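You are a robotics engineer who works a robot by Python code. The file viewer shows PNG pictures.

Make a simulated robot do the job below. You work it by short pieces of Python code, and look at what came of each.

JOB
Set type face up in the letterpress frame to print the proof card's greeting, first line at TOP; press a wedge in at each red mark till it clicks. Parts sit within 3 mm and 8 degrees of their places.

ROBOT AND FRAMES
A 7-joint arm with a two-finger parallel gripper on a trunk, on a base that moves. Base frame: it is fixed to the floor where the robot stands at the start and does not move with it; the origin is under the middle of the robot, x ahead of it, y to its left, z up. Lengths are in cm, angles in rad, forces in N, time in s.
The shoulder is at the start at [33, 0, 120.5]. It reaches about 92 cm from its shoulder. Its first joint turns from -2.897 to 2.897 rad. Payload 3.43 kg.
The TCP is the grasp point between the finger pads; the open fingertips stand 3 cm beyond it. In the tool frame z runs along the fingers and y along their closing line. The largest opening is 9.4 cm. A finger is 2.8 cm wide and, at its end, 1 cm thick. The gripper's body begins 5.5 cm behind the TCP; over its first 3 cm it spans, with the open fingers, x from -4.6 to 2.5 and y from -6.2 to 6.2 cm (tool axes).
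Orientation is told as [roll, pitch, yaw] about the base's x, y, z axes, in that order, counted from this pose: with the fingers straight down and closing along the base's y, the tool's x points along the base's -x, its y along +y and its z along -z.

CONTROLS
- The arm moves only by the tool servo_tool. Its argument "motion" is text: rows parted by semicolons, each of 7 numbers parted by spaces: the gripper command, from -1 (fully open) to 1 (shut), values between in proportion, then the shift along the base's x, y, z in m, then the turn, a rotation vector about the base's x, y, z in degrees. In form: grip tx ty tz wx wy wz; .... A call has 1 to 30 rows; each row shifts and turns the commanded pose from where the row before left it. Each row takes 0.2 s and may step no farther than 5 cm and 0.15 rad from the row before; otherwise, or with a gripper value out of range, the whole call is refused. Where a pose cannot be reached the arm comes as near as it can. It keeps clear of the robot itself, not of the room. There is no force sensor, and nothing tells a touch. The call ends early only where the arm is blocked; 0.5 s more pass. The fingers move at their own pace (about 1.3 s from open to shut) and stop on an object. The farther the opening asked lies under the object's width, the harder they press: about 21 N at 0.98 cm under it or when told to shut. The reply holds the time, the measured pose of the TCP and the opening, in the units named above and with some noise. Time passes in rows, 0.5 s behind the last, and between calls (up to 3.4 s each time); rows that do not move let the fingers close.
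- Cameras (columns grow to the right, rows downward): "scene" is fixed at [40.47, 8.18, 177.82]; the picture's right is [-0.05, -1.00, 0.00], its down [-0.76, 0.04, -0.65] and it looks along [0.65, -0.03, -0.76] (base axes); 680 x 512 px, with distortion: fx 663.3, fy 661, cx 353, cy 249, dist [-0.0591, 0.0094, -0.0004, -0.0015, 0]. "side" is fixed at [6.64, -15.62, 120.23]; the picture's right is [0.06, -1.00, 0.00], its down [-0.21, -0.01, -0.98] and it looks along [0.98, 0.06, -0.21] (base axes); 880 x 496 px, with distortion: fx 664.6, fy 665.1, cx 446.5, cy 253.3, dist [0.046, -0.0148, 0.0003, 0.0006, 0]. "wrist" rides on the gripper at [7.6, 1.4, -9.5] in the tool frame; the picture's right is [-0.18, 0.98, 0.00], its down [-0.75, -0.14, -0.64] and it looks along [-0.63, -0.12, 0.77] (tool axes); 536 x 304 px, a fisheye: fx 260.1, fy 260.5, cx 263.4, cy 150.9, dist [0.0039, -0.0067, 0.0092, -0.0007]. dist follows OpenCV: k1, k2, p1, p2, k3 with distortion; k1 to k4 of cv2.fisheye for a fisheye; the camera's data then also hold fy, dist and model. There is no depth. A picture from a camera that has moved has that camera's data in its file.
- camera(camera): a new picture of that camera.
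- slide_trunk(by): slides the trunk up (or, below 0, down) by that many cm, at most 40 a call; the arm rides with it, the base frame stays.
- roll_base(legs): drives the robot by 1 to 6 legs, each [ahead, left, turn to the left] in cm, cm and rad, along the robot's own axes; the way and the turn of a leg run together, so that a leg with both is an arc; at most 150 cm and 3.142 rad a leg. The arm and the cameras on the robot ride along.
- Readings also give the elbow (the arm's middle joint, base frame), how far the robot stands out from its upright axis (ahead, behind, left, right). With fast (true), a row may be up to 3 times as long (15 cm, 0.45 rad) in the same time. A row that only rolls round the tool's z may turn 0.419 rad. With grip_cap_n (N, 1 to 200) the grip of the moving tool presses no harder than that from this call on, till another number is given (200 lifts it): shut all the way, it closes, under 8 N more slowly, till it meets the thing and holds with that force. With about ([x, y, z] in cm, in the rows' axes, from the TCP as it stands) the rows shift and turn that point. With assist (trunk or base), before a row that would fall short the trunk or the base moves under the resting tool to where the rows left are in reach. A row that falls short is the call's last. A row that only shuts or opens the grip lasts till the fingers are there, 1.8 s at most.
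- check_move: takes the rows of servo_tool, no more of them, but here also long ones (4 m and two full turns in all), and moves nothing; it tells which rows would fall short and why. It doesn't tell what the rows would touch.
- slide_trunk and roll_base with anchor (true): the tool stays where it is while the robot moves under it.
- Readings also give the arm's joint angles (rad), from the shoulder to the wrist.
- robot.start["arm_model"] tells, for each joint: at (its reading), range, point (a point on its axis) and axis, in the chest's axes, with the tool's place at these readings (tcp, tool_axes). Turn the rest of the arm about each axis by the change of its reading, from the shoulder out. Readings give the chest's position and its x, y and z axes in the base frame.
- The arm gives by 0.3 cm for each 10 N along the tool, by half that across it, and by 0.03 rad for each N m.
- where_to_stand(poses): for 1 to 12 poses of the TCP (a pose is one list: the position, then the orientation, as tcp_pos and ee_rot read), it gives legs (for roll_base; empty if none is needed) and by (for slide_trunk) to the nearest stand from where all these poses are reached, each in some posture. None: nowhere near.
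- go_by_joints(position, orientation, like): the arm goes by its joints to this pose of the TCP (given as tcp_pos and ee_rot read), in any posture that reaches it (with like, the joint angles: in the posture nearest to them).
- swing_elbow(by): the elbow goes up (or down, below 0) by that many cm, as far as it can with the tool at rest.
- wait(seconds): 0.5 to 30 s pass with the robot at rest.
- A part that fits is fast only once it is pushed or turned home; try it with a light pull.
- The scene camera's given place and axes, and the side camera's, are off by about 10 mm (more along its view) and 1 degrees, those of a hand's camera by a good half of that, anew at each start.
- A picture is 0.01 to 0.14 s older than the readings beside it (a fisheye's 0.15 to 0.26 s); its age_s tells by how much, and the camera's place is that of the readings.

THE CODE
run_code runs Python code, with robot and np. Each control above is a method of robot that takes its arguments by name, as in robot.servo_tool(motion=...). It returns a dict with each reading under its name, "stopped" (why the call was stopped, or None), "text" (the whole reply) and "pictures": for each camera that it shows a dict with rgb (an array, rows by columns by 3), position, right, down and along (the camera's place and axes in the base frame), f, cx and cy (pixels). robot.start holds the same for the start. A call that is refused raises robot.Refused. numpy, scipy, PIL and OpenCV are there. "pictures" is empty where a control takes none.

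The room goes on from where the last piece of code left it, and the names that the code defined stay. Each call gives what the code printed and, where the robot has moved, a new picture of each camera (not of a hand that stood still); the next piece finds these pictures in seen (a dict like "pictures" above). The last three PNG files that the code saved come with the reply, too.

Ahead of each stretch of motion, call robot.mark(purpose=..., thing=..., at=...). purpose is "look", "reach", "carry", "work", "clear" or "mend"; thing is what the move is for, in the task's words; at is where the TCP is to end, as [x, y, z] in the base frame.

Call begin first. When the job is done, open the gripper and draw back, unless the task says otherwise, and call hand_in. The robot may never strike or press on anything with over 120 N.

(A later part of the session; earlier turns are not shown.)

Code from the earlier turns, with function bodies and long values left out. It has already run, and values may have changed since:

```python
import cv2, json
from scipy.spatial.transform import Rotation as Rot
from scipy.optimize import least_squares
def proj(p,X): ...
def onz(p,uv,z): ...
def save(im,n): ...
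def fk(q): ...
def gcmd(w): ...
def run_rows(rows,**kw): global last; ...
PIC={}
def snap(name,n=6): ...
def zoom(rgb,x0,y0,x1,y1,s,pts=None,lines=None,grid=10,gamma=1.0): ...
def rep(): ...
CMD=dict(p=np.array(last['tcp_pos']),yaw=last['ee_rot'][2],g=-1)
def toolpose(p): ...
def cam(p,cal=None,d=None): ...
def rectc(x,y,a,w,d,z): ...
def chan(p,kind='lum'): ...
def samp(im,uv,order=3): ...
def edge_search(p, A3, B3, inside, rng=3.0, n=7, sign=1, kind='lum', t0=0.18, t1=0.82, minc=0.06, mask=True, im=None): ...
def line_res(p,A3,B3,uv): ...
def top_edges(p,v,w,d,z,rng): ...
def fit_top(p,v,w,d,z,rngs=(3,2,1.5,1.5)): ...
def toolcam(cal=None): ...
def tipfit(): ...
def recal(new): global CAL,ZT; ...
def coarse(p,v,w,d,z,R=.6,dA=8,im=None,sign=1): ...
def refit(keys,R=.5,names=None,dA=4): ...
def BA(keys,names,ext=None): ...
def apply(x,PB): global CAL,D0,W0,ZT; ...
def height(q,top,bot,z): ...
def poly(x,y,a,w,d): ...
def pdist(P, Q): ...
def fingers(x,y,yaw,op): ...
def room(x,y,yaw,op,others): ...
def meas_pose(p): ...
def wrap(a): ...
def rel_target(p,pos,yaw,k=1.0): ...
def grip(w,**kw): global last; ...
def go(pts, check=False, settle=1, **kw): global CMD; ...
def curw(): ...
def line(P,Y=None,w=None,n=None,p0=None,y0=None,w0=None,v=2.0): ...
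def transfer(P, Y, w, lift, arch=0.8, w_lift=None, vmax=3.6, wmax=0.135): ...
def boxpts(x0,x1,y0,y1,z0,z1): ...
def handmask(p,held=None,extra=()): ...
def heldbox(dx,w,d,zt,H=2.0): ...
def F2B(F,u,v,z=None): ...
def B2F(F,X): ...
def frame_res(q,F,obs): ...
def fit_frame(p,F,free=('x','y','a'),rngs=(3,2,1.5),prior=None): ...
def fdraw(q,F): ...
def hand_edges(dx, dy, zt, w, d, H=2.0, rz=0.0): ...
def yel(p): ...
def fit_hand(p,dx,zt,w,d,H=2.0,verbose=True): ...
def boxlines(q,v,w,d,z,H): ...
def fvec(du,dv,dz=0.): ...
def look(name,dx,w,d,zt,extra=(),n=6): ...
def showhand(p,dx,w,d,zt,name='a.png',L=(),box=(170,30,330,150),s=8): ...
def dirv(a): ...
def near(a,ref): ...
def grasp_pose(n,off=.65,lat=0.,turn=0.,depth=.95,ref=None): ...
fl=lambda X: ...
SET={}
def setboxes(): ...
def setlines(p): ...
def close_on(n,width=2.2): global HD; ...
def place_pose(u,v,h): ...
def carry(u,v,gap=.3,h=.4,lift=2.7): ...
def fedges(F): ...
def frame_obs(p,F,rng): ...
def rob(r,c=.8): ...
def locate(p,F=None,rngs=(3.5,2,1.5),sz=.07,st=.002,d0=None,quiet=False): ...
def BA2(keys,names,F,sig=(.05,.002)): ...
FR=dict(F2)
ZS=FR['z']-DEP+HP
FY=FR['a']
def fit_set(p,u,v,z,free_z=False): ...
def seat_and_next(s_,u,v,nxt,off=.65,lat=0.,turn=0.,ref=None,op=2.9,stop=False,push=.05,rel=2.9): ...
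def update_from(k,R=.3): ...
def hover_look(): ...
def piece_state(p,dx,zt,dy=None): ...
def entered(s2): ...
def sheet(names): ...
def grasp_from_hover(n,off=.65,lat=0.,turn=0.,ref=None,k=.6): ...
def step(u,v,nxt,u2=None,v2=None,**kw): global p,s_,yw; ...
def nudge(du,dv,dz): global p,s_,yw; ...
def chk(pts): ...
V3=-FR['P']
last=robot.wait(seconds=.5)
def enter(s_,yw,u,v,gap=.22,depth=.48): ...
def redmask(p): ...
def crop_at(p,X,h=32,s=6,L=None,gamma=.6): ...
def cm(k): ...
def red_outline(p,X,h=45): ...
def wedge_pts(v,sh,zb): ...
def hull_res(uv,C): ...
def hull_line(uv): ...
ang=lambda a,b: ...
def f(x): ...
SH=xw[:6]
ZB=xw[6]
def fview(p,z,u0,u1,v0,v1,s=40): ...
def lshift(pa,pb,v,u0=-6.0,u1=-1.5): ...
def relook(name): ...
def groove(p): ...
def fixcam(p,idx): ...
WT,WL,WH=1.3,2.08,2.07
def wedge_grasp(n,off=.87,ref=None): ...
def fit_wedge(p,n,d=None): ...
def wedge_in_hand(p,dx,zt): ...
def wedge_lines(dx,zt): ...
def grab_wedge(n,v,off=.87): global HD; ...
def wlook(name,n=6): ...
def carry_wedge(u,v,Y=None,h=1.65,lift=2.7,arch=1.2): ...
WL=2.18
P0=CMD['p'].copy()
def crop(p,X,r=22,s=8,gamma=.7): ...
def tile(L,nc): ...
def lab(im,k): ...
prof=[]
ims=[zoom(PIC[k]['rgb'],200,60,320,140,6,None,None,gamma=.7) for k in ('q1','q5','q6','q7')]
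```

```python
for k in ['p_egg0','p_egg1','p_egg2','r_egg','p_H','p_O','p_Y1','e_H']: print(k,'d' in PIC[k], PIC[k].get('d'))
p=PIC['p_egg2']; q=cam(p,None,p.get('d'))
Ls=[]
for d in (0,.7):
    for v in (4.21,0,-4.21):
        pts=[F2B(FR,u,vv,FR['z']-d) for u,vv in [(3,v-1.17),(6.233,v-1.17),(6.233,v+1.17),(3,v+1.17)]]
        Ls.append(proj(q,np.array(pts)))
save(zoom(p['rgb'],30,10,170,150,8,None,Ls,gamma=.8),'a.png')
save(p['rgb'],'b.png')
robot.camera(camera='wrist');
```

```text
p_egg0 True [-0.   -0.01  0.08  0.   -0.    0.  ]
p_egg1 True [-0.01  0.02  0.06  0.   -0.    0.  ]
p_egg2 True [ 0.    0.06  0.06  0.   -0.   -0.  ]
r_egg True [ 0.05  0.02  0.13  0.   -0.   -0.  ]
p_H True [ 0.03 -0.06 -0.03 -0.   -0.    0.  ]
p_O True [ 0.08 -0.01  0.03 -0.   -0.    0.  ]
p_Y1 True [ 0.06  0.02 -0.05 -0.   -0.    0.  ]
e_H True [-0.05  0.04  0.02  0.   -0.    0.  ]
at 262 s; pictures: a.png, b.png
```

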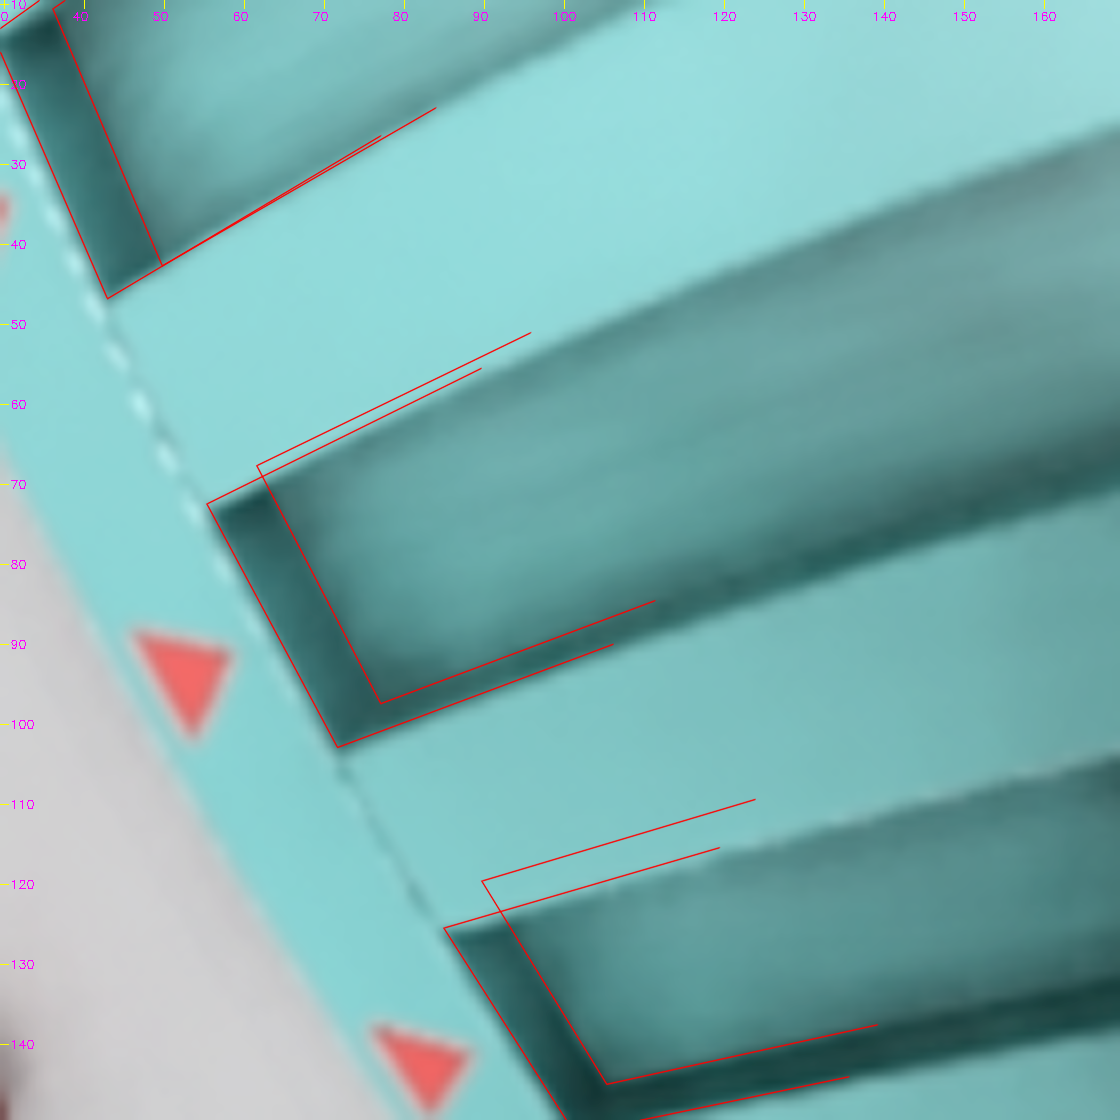

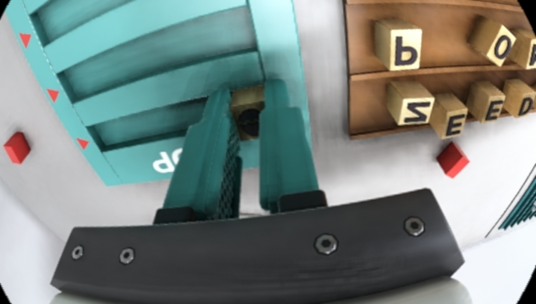

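```python
robot.mark(purpose='work',thing='wedge',at=[123.9,0.02,91.3])
go([(np.r_[P0[:2],z],FY,0.) for z in (91.55,91.4,91.3)],settle=2); rep(); snap('q8',6)
def edges(k):
    f=PIC[k]['rgb'].astype(float); out=[]
    red=f[...,0]-(f[...,1]+f[...,2])/2; gr=f[...,1]
    a=[];b=[];c=[]
    for x in range(228,258):
        col=gr[:,x]; y0=int(95-(x-222)*.17); s=np.arange(y0-9,y0+7); g=col[s-1]-col[s+1]; j=np.argmax(g[1:-1])+1; e=s[j]+.5*(g[j-1]-g[j+1])/(g[j-1]-2*g[j]+g[j+1]); a.append(e+(x-240)*.17)
    for x in range(232,246):
        col=red[:,x]; s=np.arange(108,127); g=col[s-1]-col[s+1]; j=np.argmax(g[1:-1])+1; e=s[j]+.5*(g[j-1]-g[j+1])/(g[j-1]-2*g[j]+g[j+1]); b.append(e+(x-240)*.15)
    return np.mean(a),np.mean(b)
for k in ['p_wa3','p_wa4','p_wa5','p_wa6','p_wa7','p_wa8']+['q%d'%i for i in range(9)]:
    a,b=edges(k); print(k,np.round(PIC[k]['tcp'],2),'type edge %.2f wedge far %.2f diff %.2f'%(a,b,b-a))
ims=[zoom(PIC[k]['rgb'],200,60,320,140,6,None,None,gamma=.7) for k in ('q7','q8')]
save(tile(ims,2),'a.png')
```

```text
t 263.0 tcp [123.85, -0.0, 91.46] err [-0.27 -0.08  0.16] rot [0.005, 0.001, -0.327] yawerr 0.003 open 2.2 q [-1.058, 1.309, 1.695, 1.497, -1.312, -1.435, -0.059] elbow [94.94, 15.03, 117.57] chest [76.83, -16.13, 127.51] None
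p_wa3 [123.92   0.09  91.38] type edge 91.02 wedge far 117.84 diff 26.83
p_wa4 [123.93   0.09  91.37] type edge 90.96 wedge far 117.82 diff 26.86
p_wa5 [123.94   0.03  91.59] type edge 89.16 wedge far 117.79 diff 28.63
p_wa6 [123.99   0.14  91.08] type edge 92.96 wedge far 120.03 diff 27.07
p_wa7 [124.01   0.01  91.47] type edge 90.15 wedge far 120.59 diff 30.43
p_wa8 [124.03   0.02  91.45] type edge 89.99 wedge far 118.43 diff 28.44
q0 [123.94   0.02  91.51] type edge 92.07 wedge far 120.28 diff 28.20
q1 [123.95   0.02  91.51] type edge 92.09 wedge far 120.26 diff 28.17
q2 [123.96   0.01  91.48] type edge 91.85 wedge far 120.26 diff 28.41
q3 [123.88   0.02  91.33] type edge 92.03 wedge far 120.27 diff 28.24
q4 [123.88   0.02  91.33] type edge 93.26 wedge far 120.24 diff 26.98
q5 [123.88   0.02  91.33] type edge 93.27 wedge far 120.24 diff 26.97
q6 [123.87   0.02  91.34] type edge 93.23 wedge far 120.24 diff 27.01
q7 [123.95   0.02  91.74] type edge 87.24 wedge far 119.12 diff 31.88
q8 [123.85  -0.    91.46] type edge 89.85 wedge far 119.06 diff 29.21
at 263 s; pictures: scene, wrist, side, a.png
```

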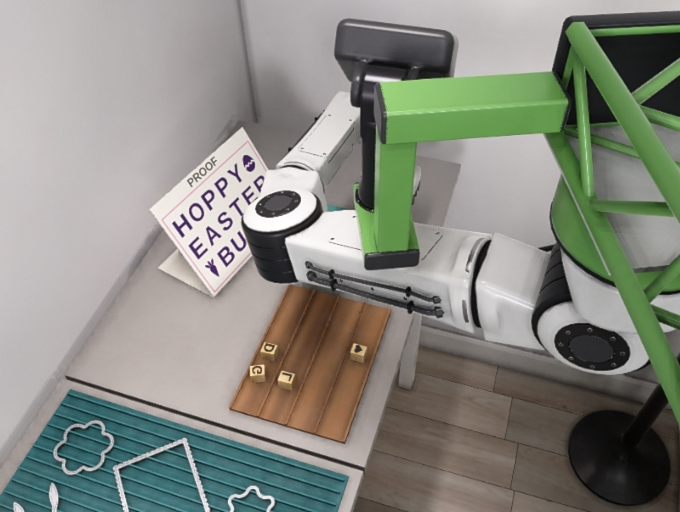

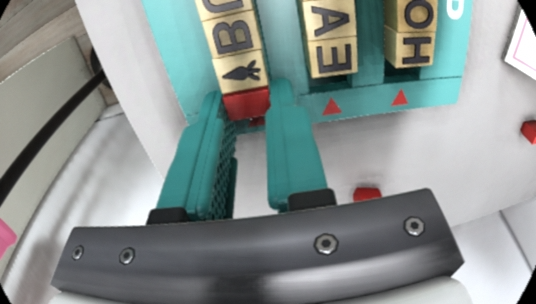

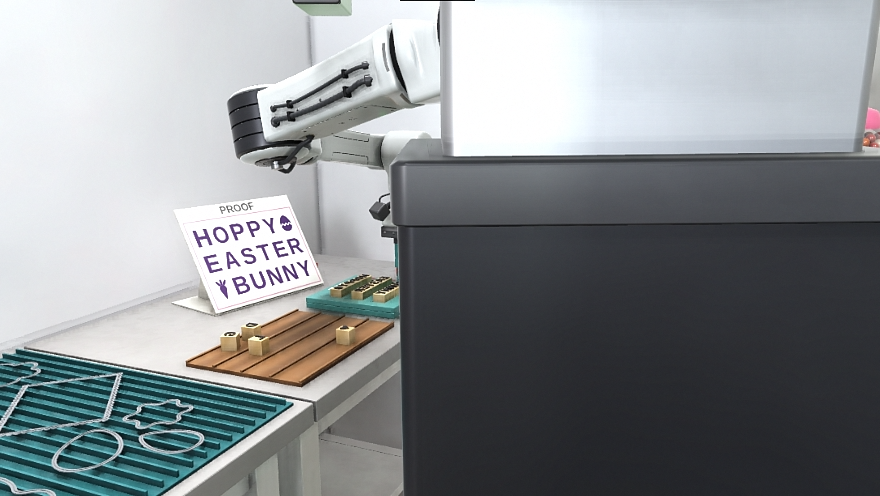

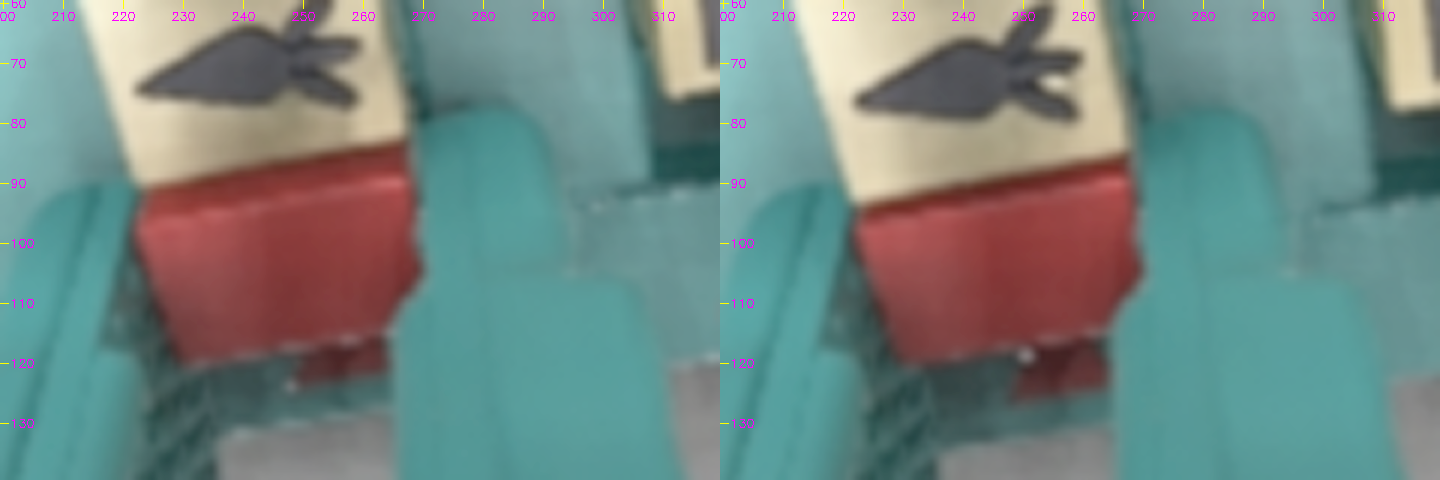

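```python
ref=PIC['q5']; ref['mask']=handmask(ref,heldbox(HD['dx'],WT,WL,1.7,WH),setboxes()); locate(ref)
qr=cam(ref,None,ref['d'])
g0=cv2.cvtColor(ref['rgb'],cv2.COLOR_RGB2GRAY)
m=np.zeros(g0.shape,np.uint8)
cv2.fillPoly(m,[np.array([(150,6),(470,6),(470,112),(335,128),(310,100),(300,68),(262,70),(258,84),(222,88),(200,84),(182,118),(172,100)])],255)
cv2.rectangle(m,(498,12),(530,150),255,-1); cv2.rectangle(m,(30,8),(125,110),255,-1)
pts=cv2.goodFeaturesToTrack(g0,150,.01,6,mask=m).reshape(-1,2)
im=zoom(ref['rgb'],0,0,536,200,3,pts,grid=50); save(im,'a.png'); print(len(pts))
robot.camera(camera='wrist');
```

```text
locate d [-0.043, 0.023, -0.064, 0.001, -0.101, -0.121] med px 0.19 n 77
150
at 263 s; pictures: a.png
```

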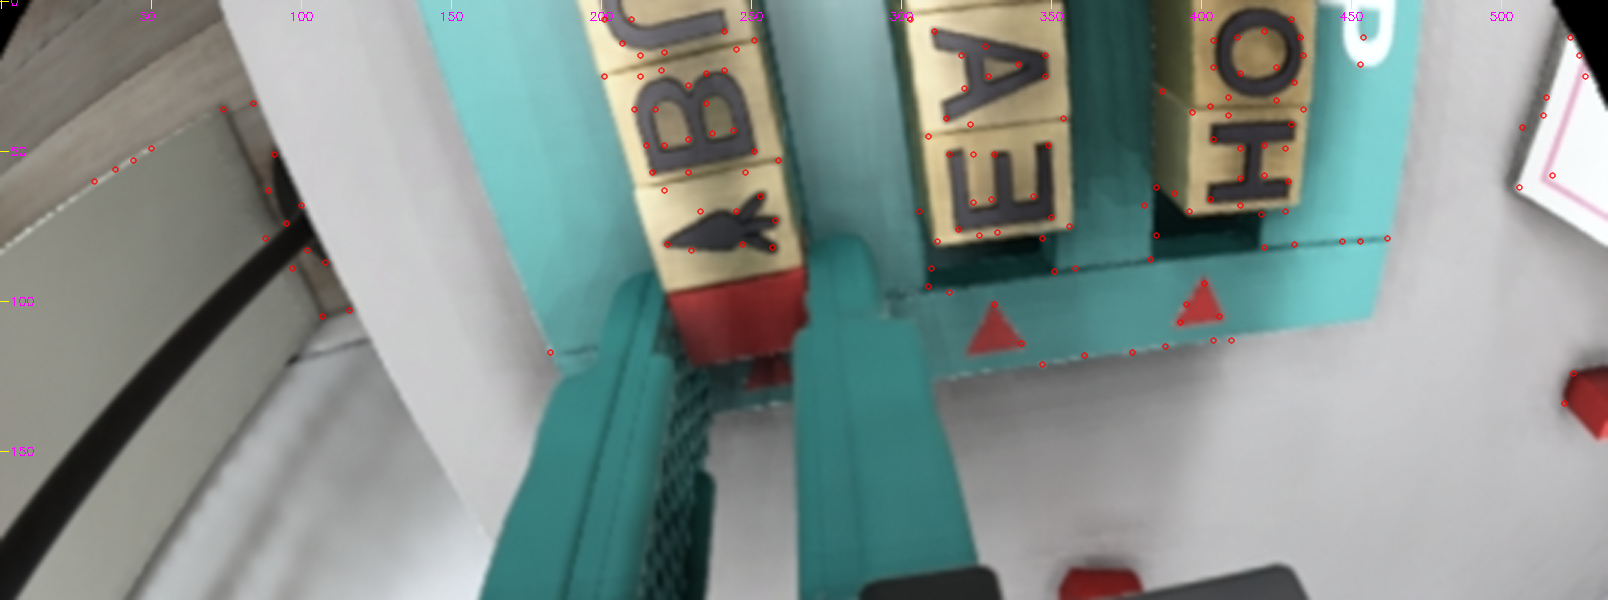

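```python
def hp(rgb):
    g=np.log(rgb.astype(np.float32).mean(2)+20); return cv2.GaussianBlur(g,(0,0),.9)-cv2.GaussianBlur(g,(0,0),3.5)
def region(poly,z,q):
    m=np.zeros((304,536),np.uint8); cv2.fillPoly(m,[np.array(poly,np.int32)],1); yy,xx=np.nonzero(m); uv=np.c_[xx,yy].astype(float); return uv,onz(q,uv,z)
regs=[([(305,8),(350,8),(353,72),(316,78)],ZS+.03),([(403,8),(432,8),(432,68),(402,68)],ZS+.03),([(203,8),(246,8),(262,82),(222,88)],ZS+.03),
      ([(318,98),(440,84),(464,20),(450,8),(472,8),(466,108),(320,128)],FR['z']),([(140,8),(150,8),(190,110),(180,116)],FR['z']),([(503,55),(515,20),(526,30),(528,75)],87.5),
      ([(8,60),(70,12),(110,95),(40,165),(8,165)],10.)]
UV,XW=map(np.vstack,zip(*[region(a,z,qr) for a,z in regs]))
h0=hp(ref['rgb']); gm=np.hypot(cv2.Sobel(h0,5,1,0),cv2.Sobel(h0,5,0,1))/8
sel=gm[UV[:,1].astype(int),UV[:,0].astype(int)]>.008; UV,XW=UV[sel],XW[sel]; I0=h0[UV[:,1].astype(int),UV[:,0].astype(int)]; print(len(UV))
from scipy.ndimage import map_coordinates as mc
def track(k,d0=None):
    h=hp(PIC[k]['rgb']); x0=np.r_[PIC[k]['tcp']-ref['tcp'],0,0,0,1.]
    def f(x):
        uv=proj(cam(ref,None,ref['d']+x[:6]),XW); return (mc(h,[uv[:,1],uv[:,0]],order=3,mode='nearest')*x[6]-I0)
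    s=least_squares(f,x0,x_scale=[1,1,1,.05,.05,.05,1],loss='soft_l1',f_scale=.02,diff_step=None); return s.x
for k in ['p_wa3','p_wa4','p_wa5','p_wa6','p_wa7','p_wa8']+['q%d'%i for i in range(9)]:
    x=track(k); t,R=ref['loc']; R=Rot.from_rotvec(x[3:6]).as_matrix()@R; t=t+x[:3]
    a,b=edges(k); tc=toolcam()
    c=t+R@[.88,0,3.]
    print('%6s'%k,'read z %.2f'%PIC[k]['tcp'][2],'wedge-point u,v,z',np.round(np.r_[B2F(FR,c),c[2]+3],3).tolist(),'rot mrad',np.round(x[3:6]*1e3,1).tolist(),'far %.2f'%b)
```

```text
15329
 p_wa3 read z 91.38 wedge-point u,v,z [5.417, -4.226, 91.372] rot mrad [-0.5, -1.3, 0.2] far 117.84
 p_wa4 read z 91.37 wedge-point u,v,z [5.421, -4.226, 91.37] rot mrad [-0.5, -0.3, 2.1] far 117.82
 p_wa5 read z 91.59 wedge-point u,v,z [5.441, -4.27, 91.542] rot mrad [-0.5, -2.6, 0.3] far 117.79
 p_wa6 read z 91.08 wedge-point u,v,z [5.433, -4.225, 91.138] rot mrad [2.1, -2.4, -0.3] far 120.03
 p_wa7 read z 91.47 wedge-point u,v,z [5.433, -4.266, 91.432] rot mrad [-1.7, -1.8, 0.4] far 120.59
 p_wa8 read z 91.45 wedge-point u,v,z [5.45, -4.256, 91.422] rot mrad [-2.1, -1.3, 0.5] far 118.43
    q0 read z 91.51 wedge-point u,v,z [5.36, -4.259, 91.384] rot mrad [-2.3, -1.3, 0.1] far 120.28
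    q1 read z 91.51 wedge-point u,v,z [5.36, -4.258, 91.384] rot mrad [-2.2, -1.2, 0.0] far 120.26
    q2 read z 91.48 wedge-point u,v,z [5.376, -4.267, 91.374] rot mrad [0.3, -0.9, 0.1] far 120.26
    q3 read z 91.33 wedge-point u,v,z [5.381, -4.261, 91.349] rot mrad [-1.0, -0.0, -0.4] far 120.27
    q4 read z 91.33 wedge-point u,v,z [5.355, -4.224, 91.26] rot mrad [-0.5, 0.2, 0.1] far 120.24
    q5 read z 91.33 wedge-point u,v,z [5.355, -4.225, 91.261] rot mrad [0.0, 0.0, 0.0] far 120.24
    q6 read z 91.34 wedge-point u,v,z [5.355, -4.225, 91.261] rot mrad [0.0, 0.3, 0.0] far 120.24
    q7 read z 91.74 wedge-point u,v,z [5.476, -4.269, 91.65] rot mrad [2.4, 1.4, 0.3] far 119.12
    q8 read z 91.46 wedge-point u,v,z [5.477, -4.276, 91.384] rot mrad [3.4, 0.2, 0.7] far 119.06
at 263 s; pictures: none, as the robot has not moved
```

```python
def report(k):
    x=track(k); t,R=ref['loc']; R=Rot.from_rotvec(x[3:6]).as_matrix()@R; t=t+x[:3]; a,b=edges(k); c=t+R@[.88,0,3.]; s=np.r_[B2F(FR,c),c[2]+3]
    print('%6s'%k,'u,v,z',np.round(s,3).tolist(),'rot',np.round(x[3:6]*1e3,1).tolist(),'far %.2f'%b,'off home px %.2f'%(b-(120.24+(91.261-s[2])*9.5+(5.355-s[0])*18)),'diff %.2f'%(b-a))
go([(np.r_[P0[:2],z],FY,0.) for z in (91.3,91.3,91.1,90.85,90.65)],settle=1,grip_cap_n=200); rep(); snap('q9',6); report('q9')
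robot.mark(purpose='clear',thing='wedge',at=[123.9,0.02,91.2])
go([(np.r_[P0[:2],z],FY,w) for z,w in ((90.95,0.),(91.1,0.),(91.1,2.9),(91.1,2.9),(91.1,2.9))],settle=1); rep(); snap('q10',8); report('q10')
ims=[zoom(PIC[k]['rgb'],200,60,320,140,6,None,None,gamma=.7) for k in ('q5','q9','p_wa8','q10')]
save(tile(ims,2),'a.png')
```

```text
t 264.3 tcp [123.87, 0.14, 91.4] err [-0.25  0.06  0.75] rot [-0.002, 0.001, -0.331] yawerr -0.001 open 2.1 q [-1.056, 1.319, 1.709, 1.489, -1.33, -1.419, -0.054] elbow [94.96, 14.74, 117.66] chest [76.69, -16.16, 127.33] None
    q9 u,v,z [5.477, -4.232, 91.279] rot [-1.9, 1.1, 1.0] far 118.96 off home px 1.08 diff 28.05
t 266.0 tcp [123.86, -0.0, 91.02] err [-0.26 -0.08 -0.08] rot [-0.001, -0.001, -0.331] yawerr -0.001 open 2.91 q [-1.058, 1.316, 1.709, 1.497, -1.325, -1.417, -0.058] elbow [95.03, 14.87, 117.52] chest [76.89, -16.07, 127.29] None
   q10 u,v,z [5.445, -4.379, 91.105] rot [-1.5, -0.8, -1.9] far 120.33 off home px 0.23 diff 27.27
at 266 s; pictures: scene, wrist, side, a.png
```

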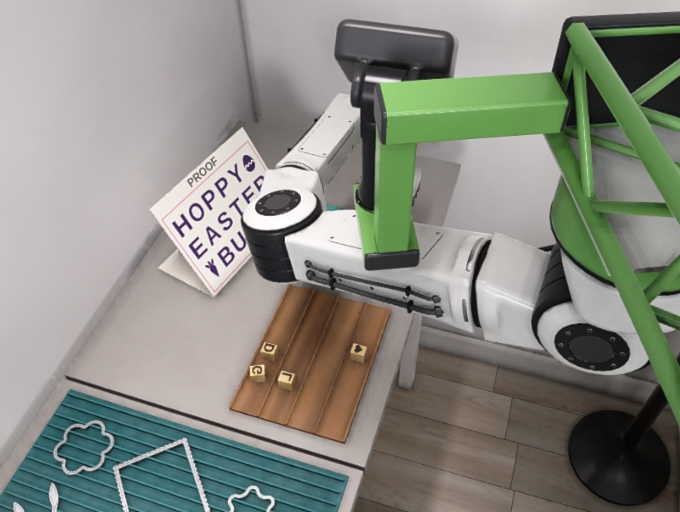

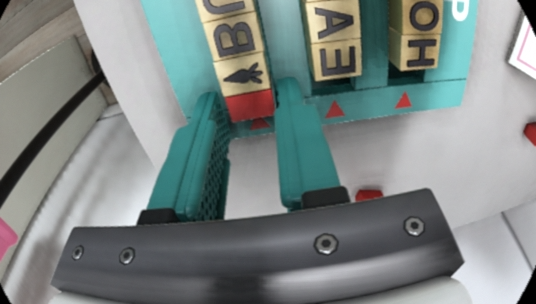

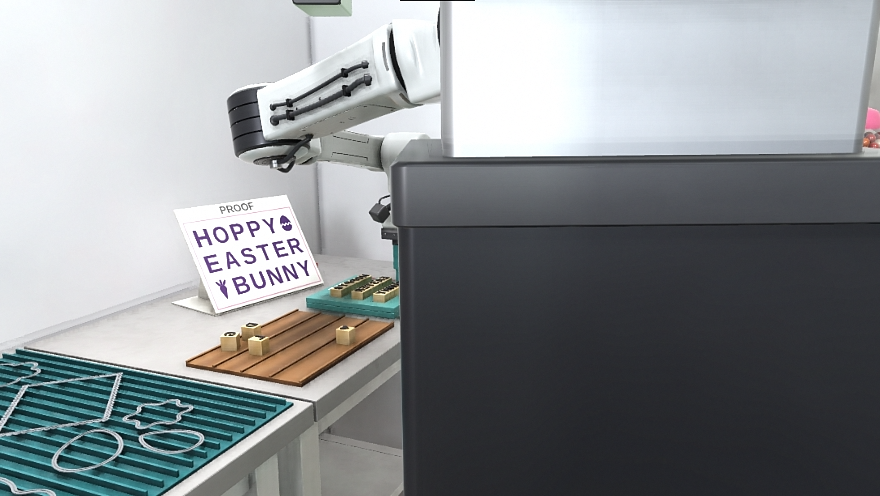

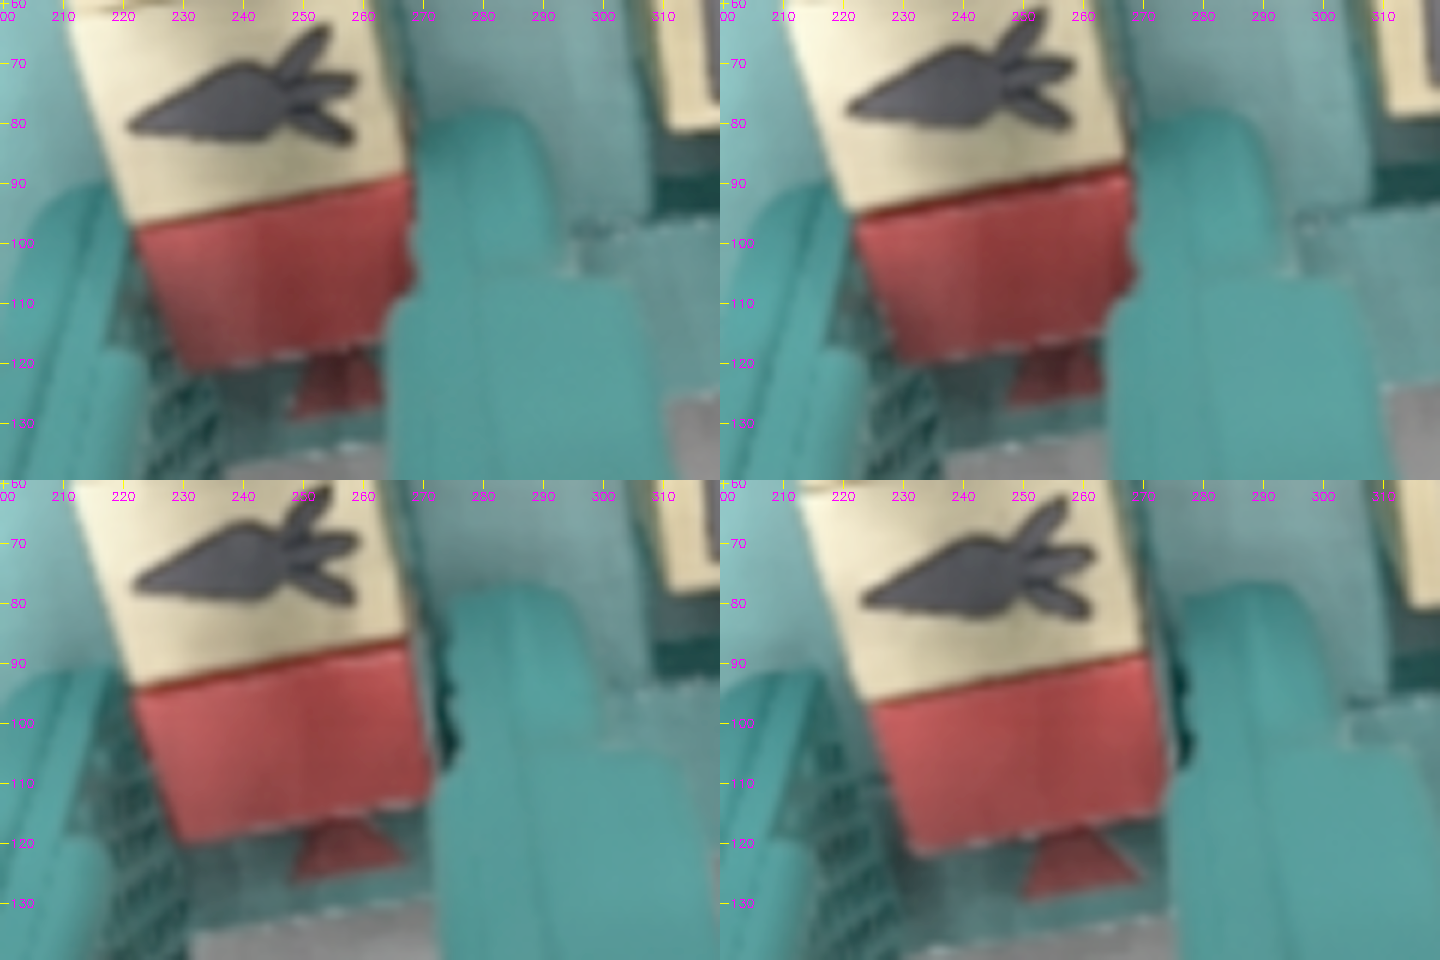

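```python
def tcam(k):
    x=track(k); q=cam(ref,None,ref['d']+x[:6]); q['rgb']=PIC[k]['rgb']; return q
def topfit(q,u,v,z,w=1.3,l=2.2):
    f=q['rgb'].astype(float); red=(f[...,0]-(f[...,1]+f[...,2])/2)/255*2
    C=[F2B(FR,u+a*w/2,v+b*l/2,z) for a,b in((-1,-1),(1,-1),(1,1),(-1,1))]; c=F2B(FR,u,v,z); out={}
    for nm,i,j in(('vm',0,1),('up',1,2),('vp',2,3),('um',3,0)):
        o=edge_search(q,C[i],C[j],c[None],3,15,1,t0=.12,t1=.88,minc=.05,mask=False,im=red)
        X=np.array([B2F(FR,x) for x in onz(q,o,z)])
        if nm[0]=='v': k=np.polyfit(X[:,0]-u,X[:,1],1); out[nm]=(round(k[1],3),round(np.degrees(k[0]),1))
        else: k=np.polyfit(X[:,1]-v,X[:,0],1); out[nm]=(round(k[1],3),round(-np.degrees(k[0]),1))
    return {k:tuple(map(float,x)) for k,x in out.items()}
QQ={k:tcam(k) for k in ('p_wa8','q10')}
for k,zs in(('p_wa8',(89.44,89.565)),('q10',(89.34,89.44))):
    for z in zs: print(k,z,topfit(QQ[k],5.44,V3,z))
print(V3, SET)
```

```text
p_wa8 89.44 {'vm': (-5.36, 0.8), 'up': (6.226, 1.2), 'vp': (-3.154, -0.9), 'um': (4.781, -0.1)}
p_wa8 89.565 {'vm': (-5.325, 0.7), 'up': (6.149, 1.1), 'vp': (-3.147, -0.7), 'um': (4.72, -0.1)}
q10 89.34 {'vm': (-5.315, -0.5), 'up': (6.208, 0.1), 'vp': (-3.126, -1.6), 'um': (4.821, 0.1)}
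q10 89.44 {'vm': (-5.289, -0.7), 'up': (6.145, 0.1), 'vp': (-3.123, -2.0), 'um': (4.77, 0.1)}
-4.210967626707011 {'egg': (-5.15, 4.210967626707011), 'Y1': (-3.3500000000000005, 4.210967626707011), 'P2': (-1.5500000000000003, 4.210967626707011), 'P1': (0.2500000000000001, 4.210967626707011), 'O': (2.05, 4.210967626707011), 'H': (3.8499999999999996, 4.210967626707011), 'R': (-5.15, 0), 'E1': (-3.3500000000000005, 0), 'T': (-1.5500000000000003, 0), 'S': (0.2500000000000001, 0), 'A': (2.05, 0), 'E2': (3.8499999999999996, 0), 'Y2': (-5.15, -4.210967626707011), 'N2': (-3.3500000000000005, -4.210967626707011), 'N1': (-1.5500000000000003, -4.210967626707011), 'U': (0.2500000000000001, -4.210967626707011), 'B': (2.05, -4.210967626707011), 'car': (3.8499999999999996, -4.210967626707011)}
at 266 s; pictures: none, as the robot has not moved
```

```python
G,Y=wedge_grasp('b'); H=G+[0,0,2.6]; print(G,Y)
p0=CMD['p'].copy()
robot.mark(purpose='clear',thing='wedge',at=fl(p0+[0,0,2.3]))
pts=[(p0+fvec(0,.08,.5),FY,3.1),(p0+fvec(0,.1,1.5),FY,3.1),(p0+fvec(0,.1,2.4),FY,3.1)]
sv=dict(CMD); CMD=dict(p=pts[-1][0],yaw=FY,g=gcmd(3.1)); pts2=transfer(H,Y,3.0,0,arch=.9); CMD=sv
robot.mark(purpose='reach',thing='wedge',at=fl(G))
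go(pts+pts2,check=True,settle=2); rep()
p=snap('h_wb',6); vb,q=fit_wedge(p,'b')
save(zoom(p['rgb'],190,20,320,130,7,proj(q,wedge_pts(vb,SH,ZB)),None,gamma=.8),'a.png')
```

```text
[138.08   2.98  90.32] -0.6350153421816318
t 268.6 tcp [137.78, 2.96, 93.02] err [-0.3  -0.02  0.1 ] rot [-0.006, -0.001, -0.636] yawerr -0.001 open 3.01 q [-0.679, 1.342, 1.562, 0.764, -1.41, -1.415, 0.623] elbow [105.44, 6.09, 119.35] chest [76.66, -16.14, 127.62] None
wedge b [137.24   3.59   2.51] [-0.15  0.09  0.01] rms 0.36 103
at 269 s; pictures: scene, wrist, side, a.png
```

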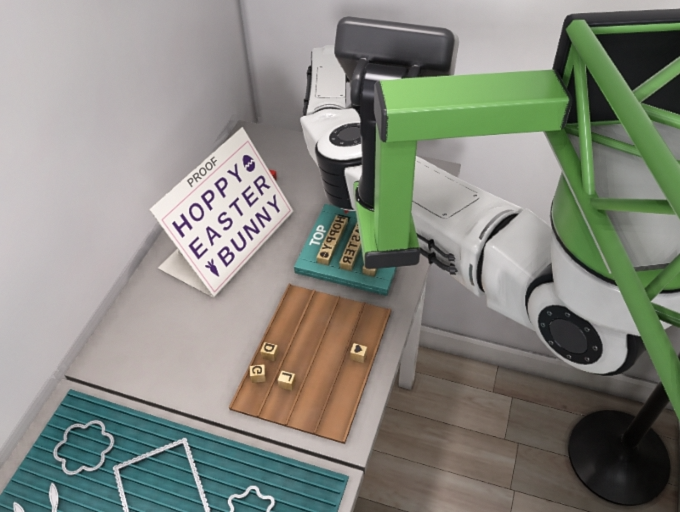

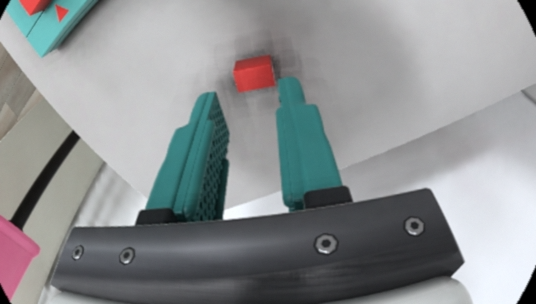

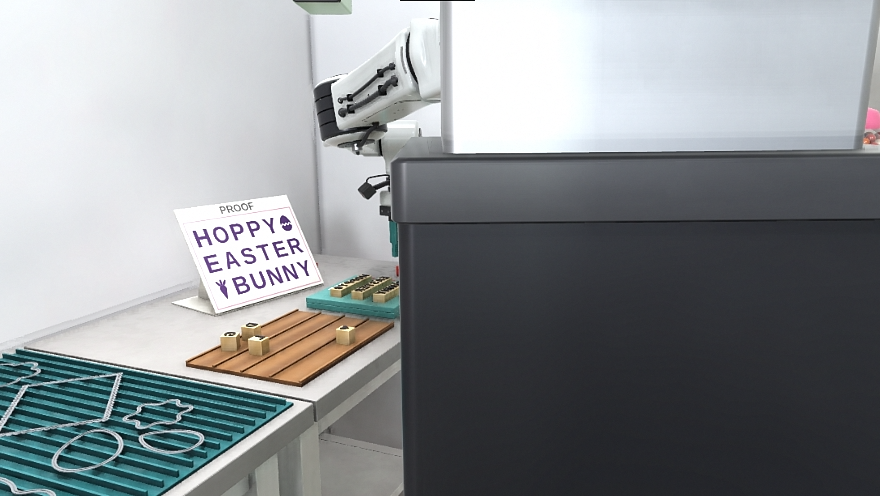

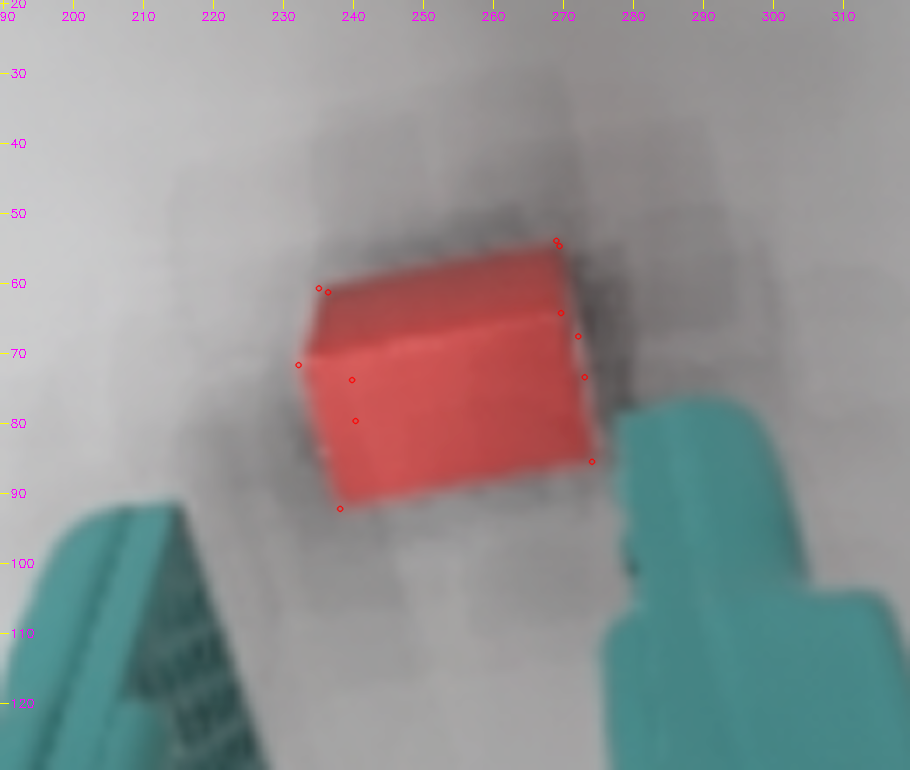

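```python
grab_wedge('b',vb)
carry_wedge(5.48,0.,FY,h=1.65,lift=3.4)
p,s_,yw=wlook('p_wb')
```

```text
t 269.5 tcp [137.83, 3.17, 90.36] err [-0.35  0.01  0.1 ] rot [-0.006, -0.001, -0.623] yawerr 0.003 open 3.01 q [-0.654, 1.302, 1.557, 0.7, -1.389, -1.379, 0.651] elbow [105.5, 5.29, 117.76] chest [76.67, -16.13, 127.62] None
t 270.5 tcp [137.95, 3.19, 90.28] err [-0.23  0.03  0.02] rot [-0.004, 0.001, -0.623] yawerr 0.003 open 2.11 q [-0.653, 1.304, 1.557, 0.702, -1.388, -1.381, 0.648] elbow [105.5, 5.29, 117.76] chest [76.66, -16.14, 127.62] None
wedge in hand {'nt': 0.849, 'ft': 0.88, 'nb': 0.934}
dx0 0.799 zt 1.980
t 272.9 tcp [125.13, 3.92, 93.73] err [-0.25 -0.09 -0.01] rot [0.002, -0.003, -0.325] yawerr 0.005 open 2.11 q [-1.077, 1.356, 1.669, 1.417, -1.37, -1.44, 0.045] elbow [94.69, 15.3, 119.33] chest [76.69, -16.1, 127.36] None
locate d [0.006, 0.016, 0.043, -0.032, -0.051, 0.345] med px 0.11 n 66
wedge in hand {'nt': 0.858, 'ft': 0.885, 'nb': 0.942}
wedge [5.356, -0.12, 1.6] yaw 0.47
at 273 s; pictures: scene, wrist, side, b.png, a.png
```

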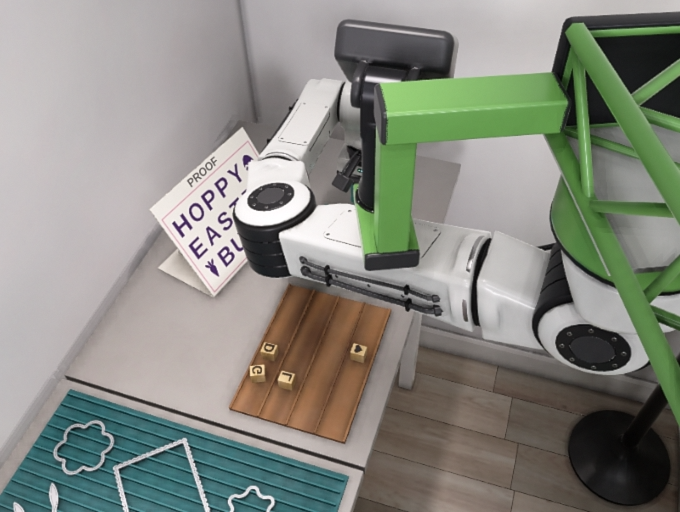

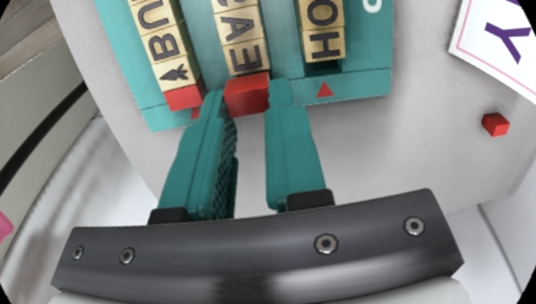

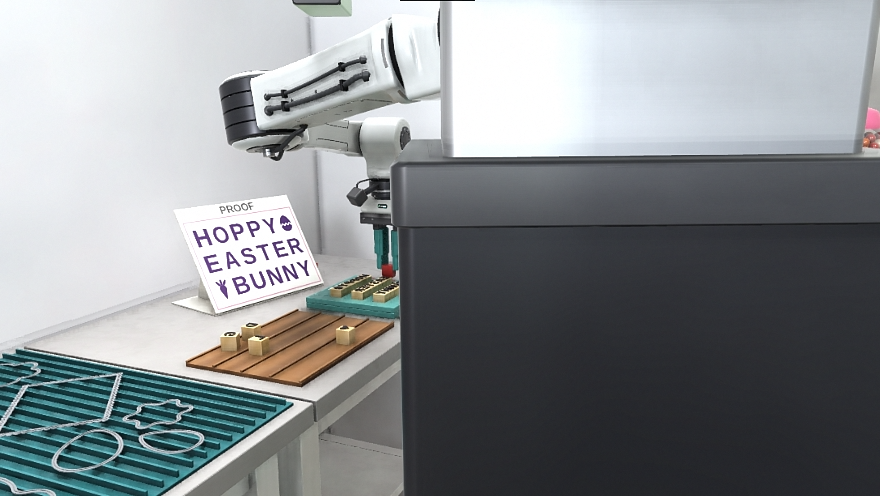

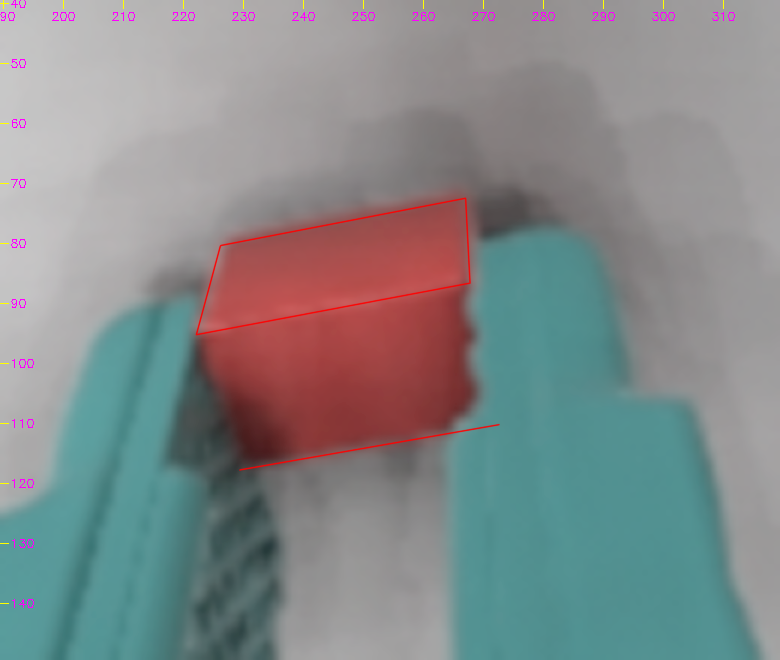

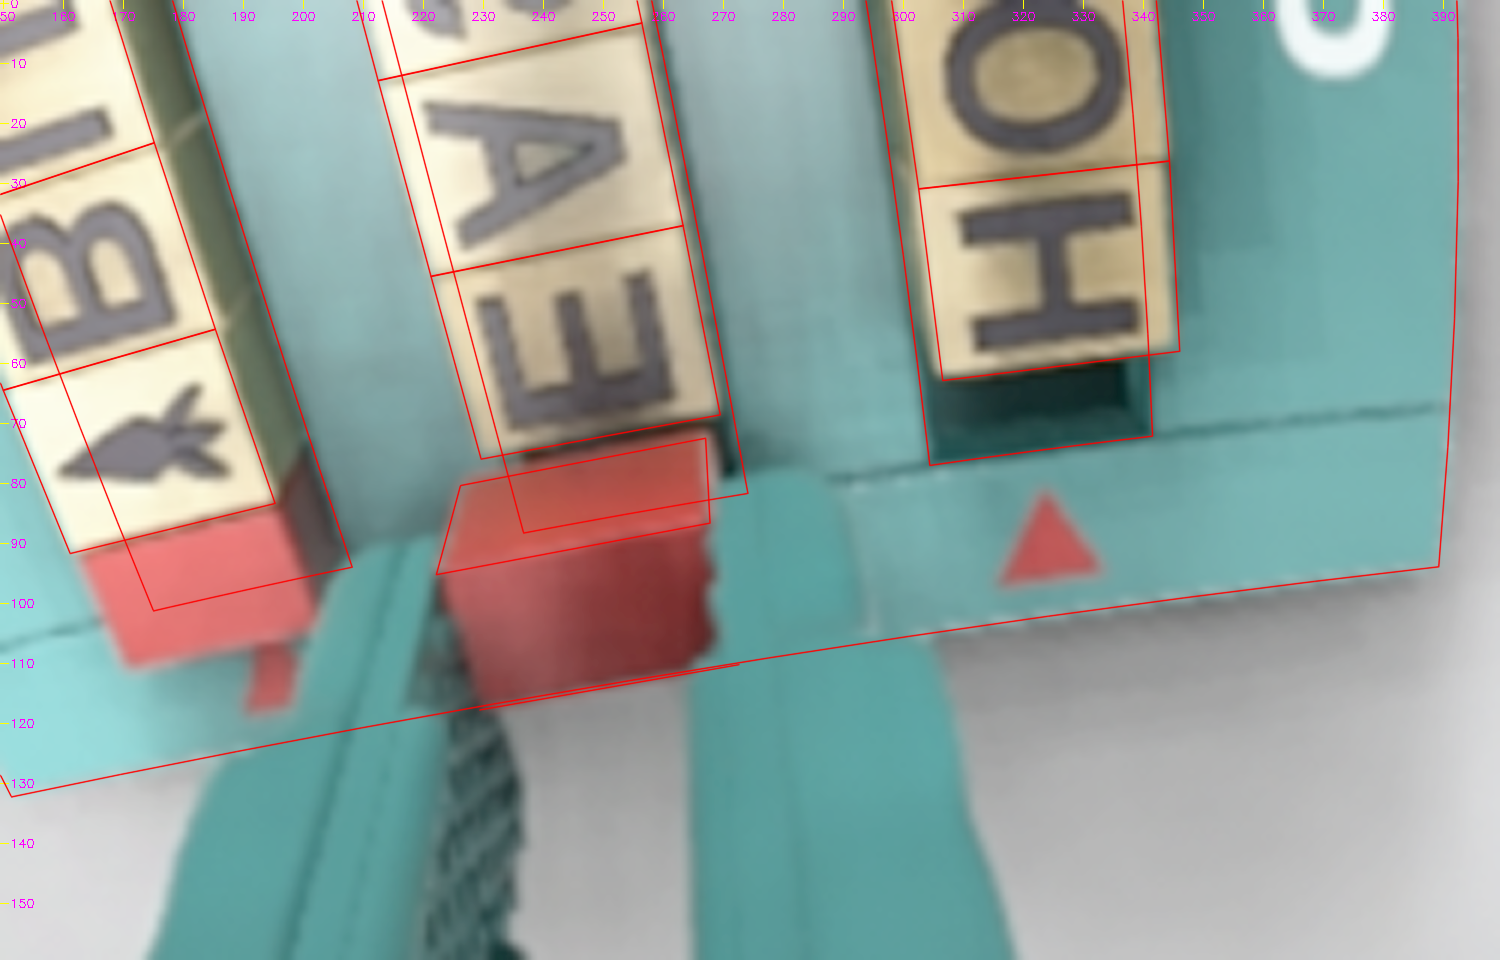

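```python
P=CMD['p']+fvec((5.48-s_[0])*.95,(0-s_[1])*1.0,-(s_[2]-.28))
go(line(P,FY-.004,n=2),settle=3); rep()
p,s_,yw=wlook('p_wb2')
```

```text
t 274.0 tcp [125.35, 4.04, 92.46] err [-0.18 -0.05  0.04] rot [0.001, -0.001, -0.335] yawerr -0.001 open 2.11 q [-1.068, 1.339, 1.676, 1.393, -1.358, -1.426, 0.068] elbow [95.04, 15.24, 118.6] chest [76.69, -16.1, 127.36] None
locate d [0.071, -0.109, -0.036, -0.02, -0.096, 0.274] med px 0.15 n 71
wedge in hand {'nt': 0.96, 'ft': 0.858, 'nb': 1.014}
wedge [5.609, 0.017, 0.313] yaw -0.13
at 274 s; pictures: scene, wrist, side, a.png
```

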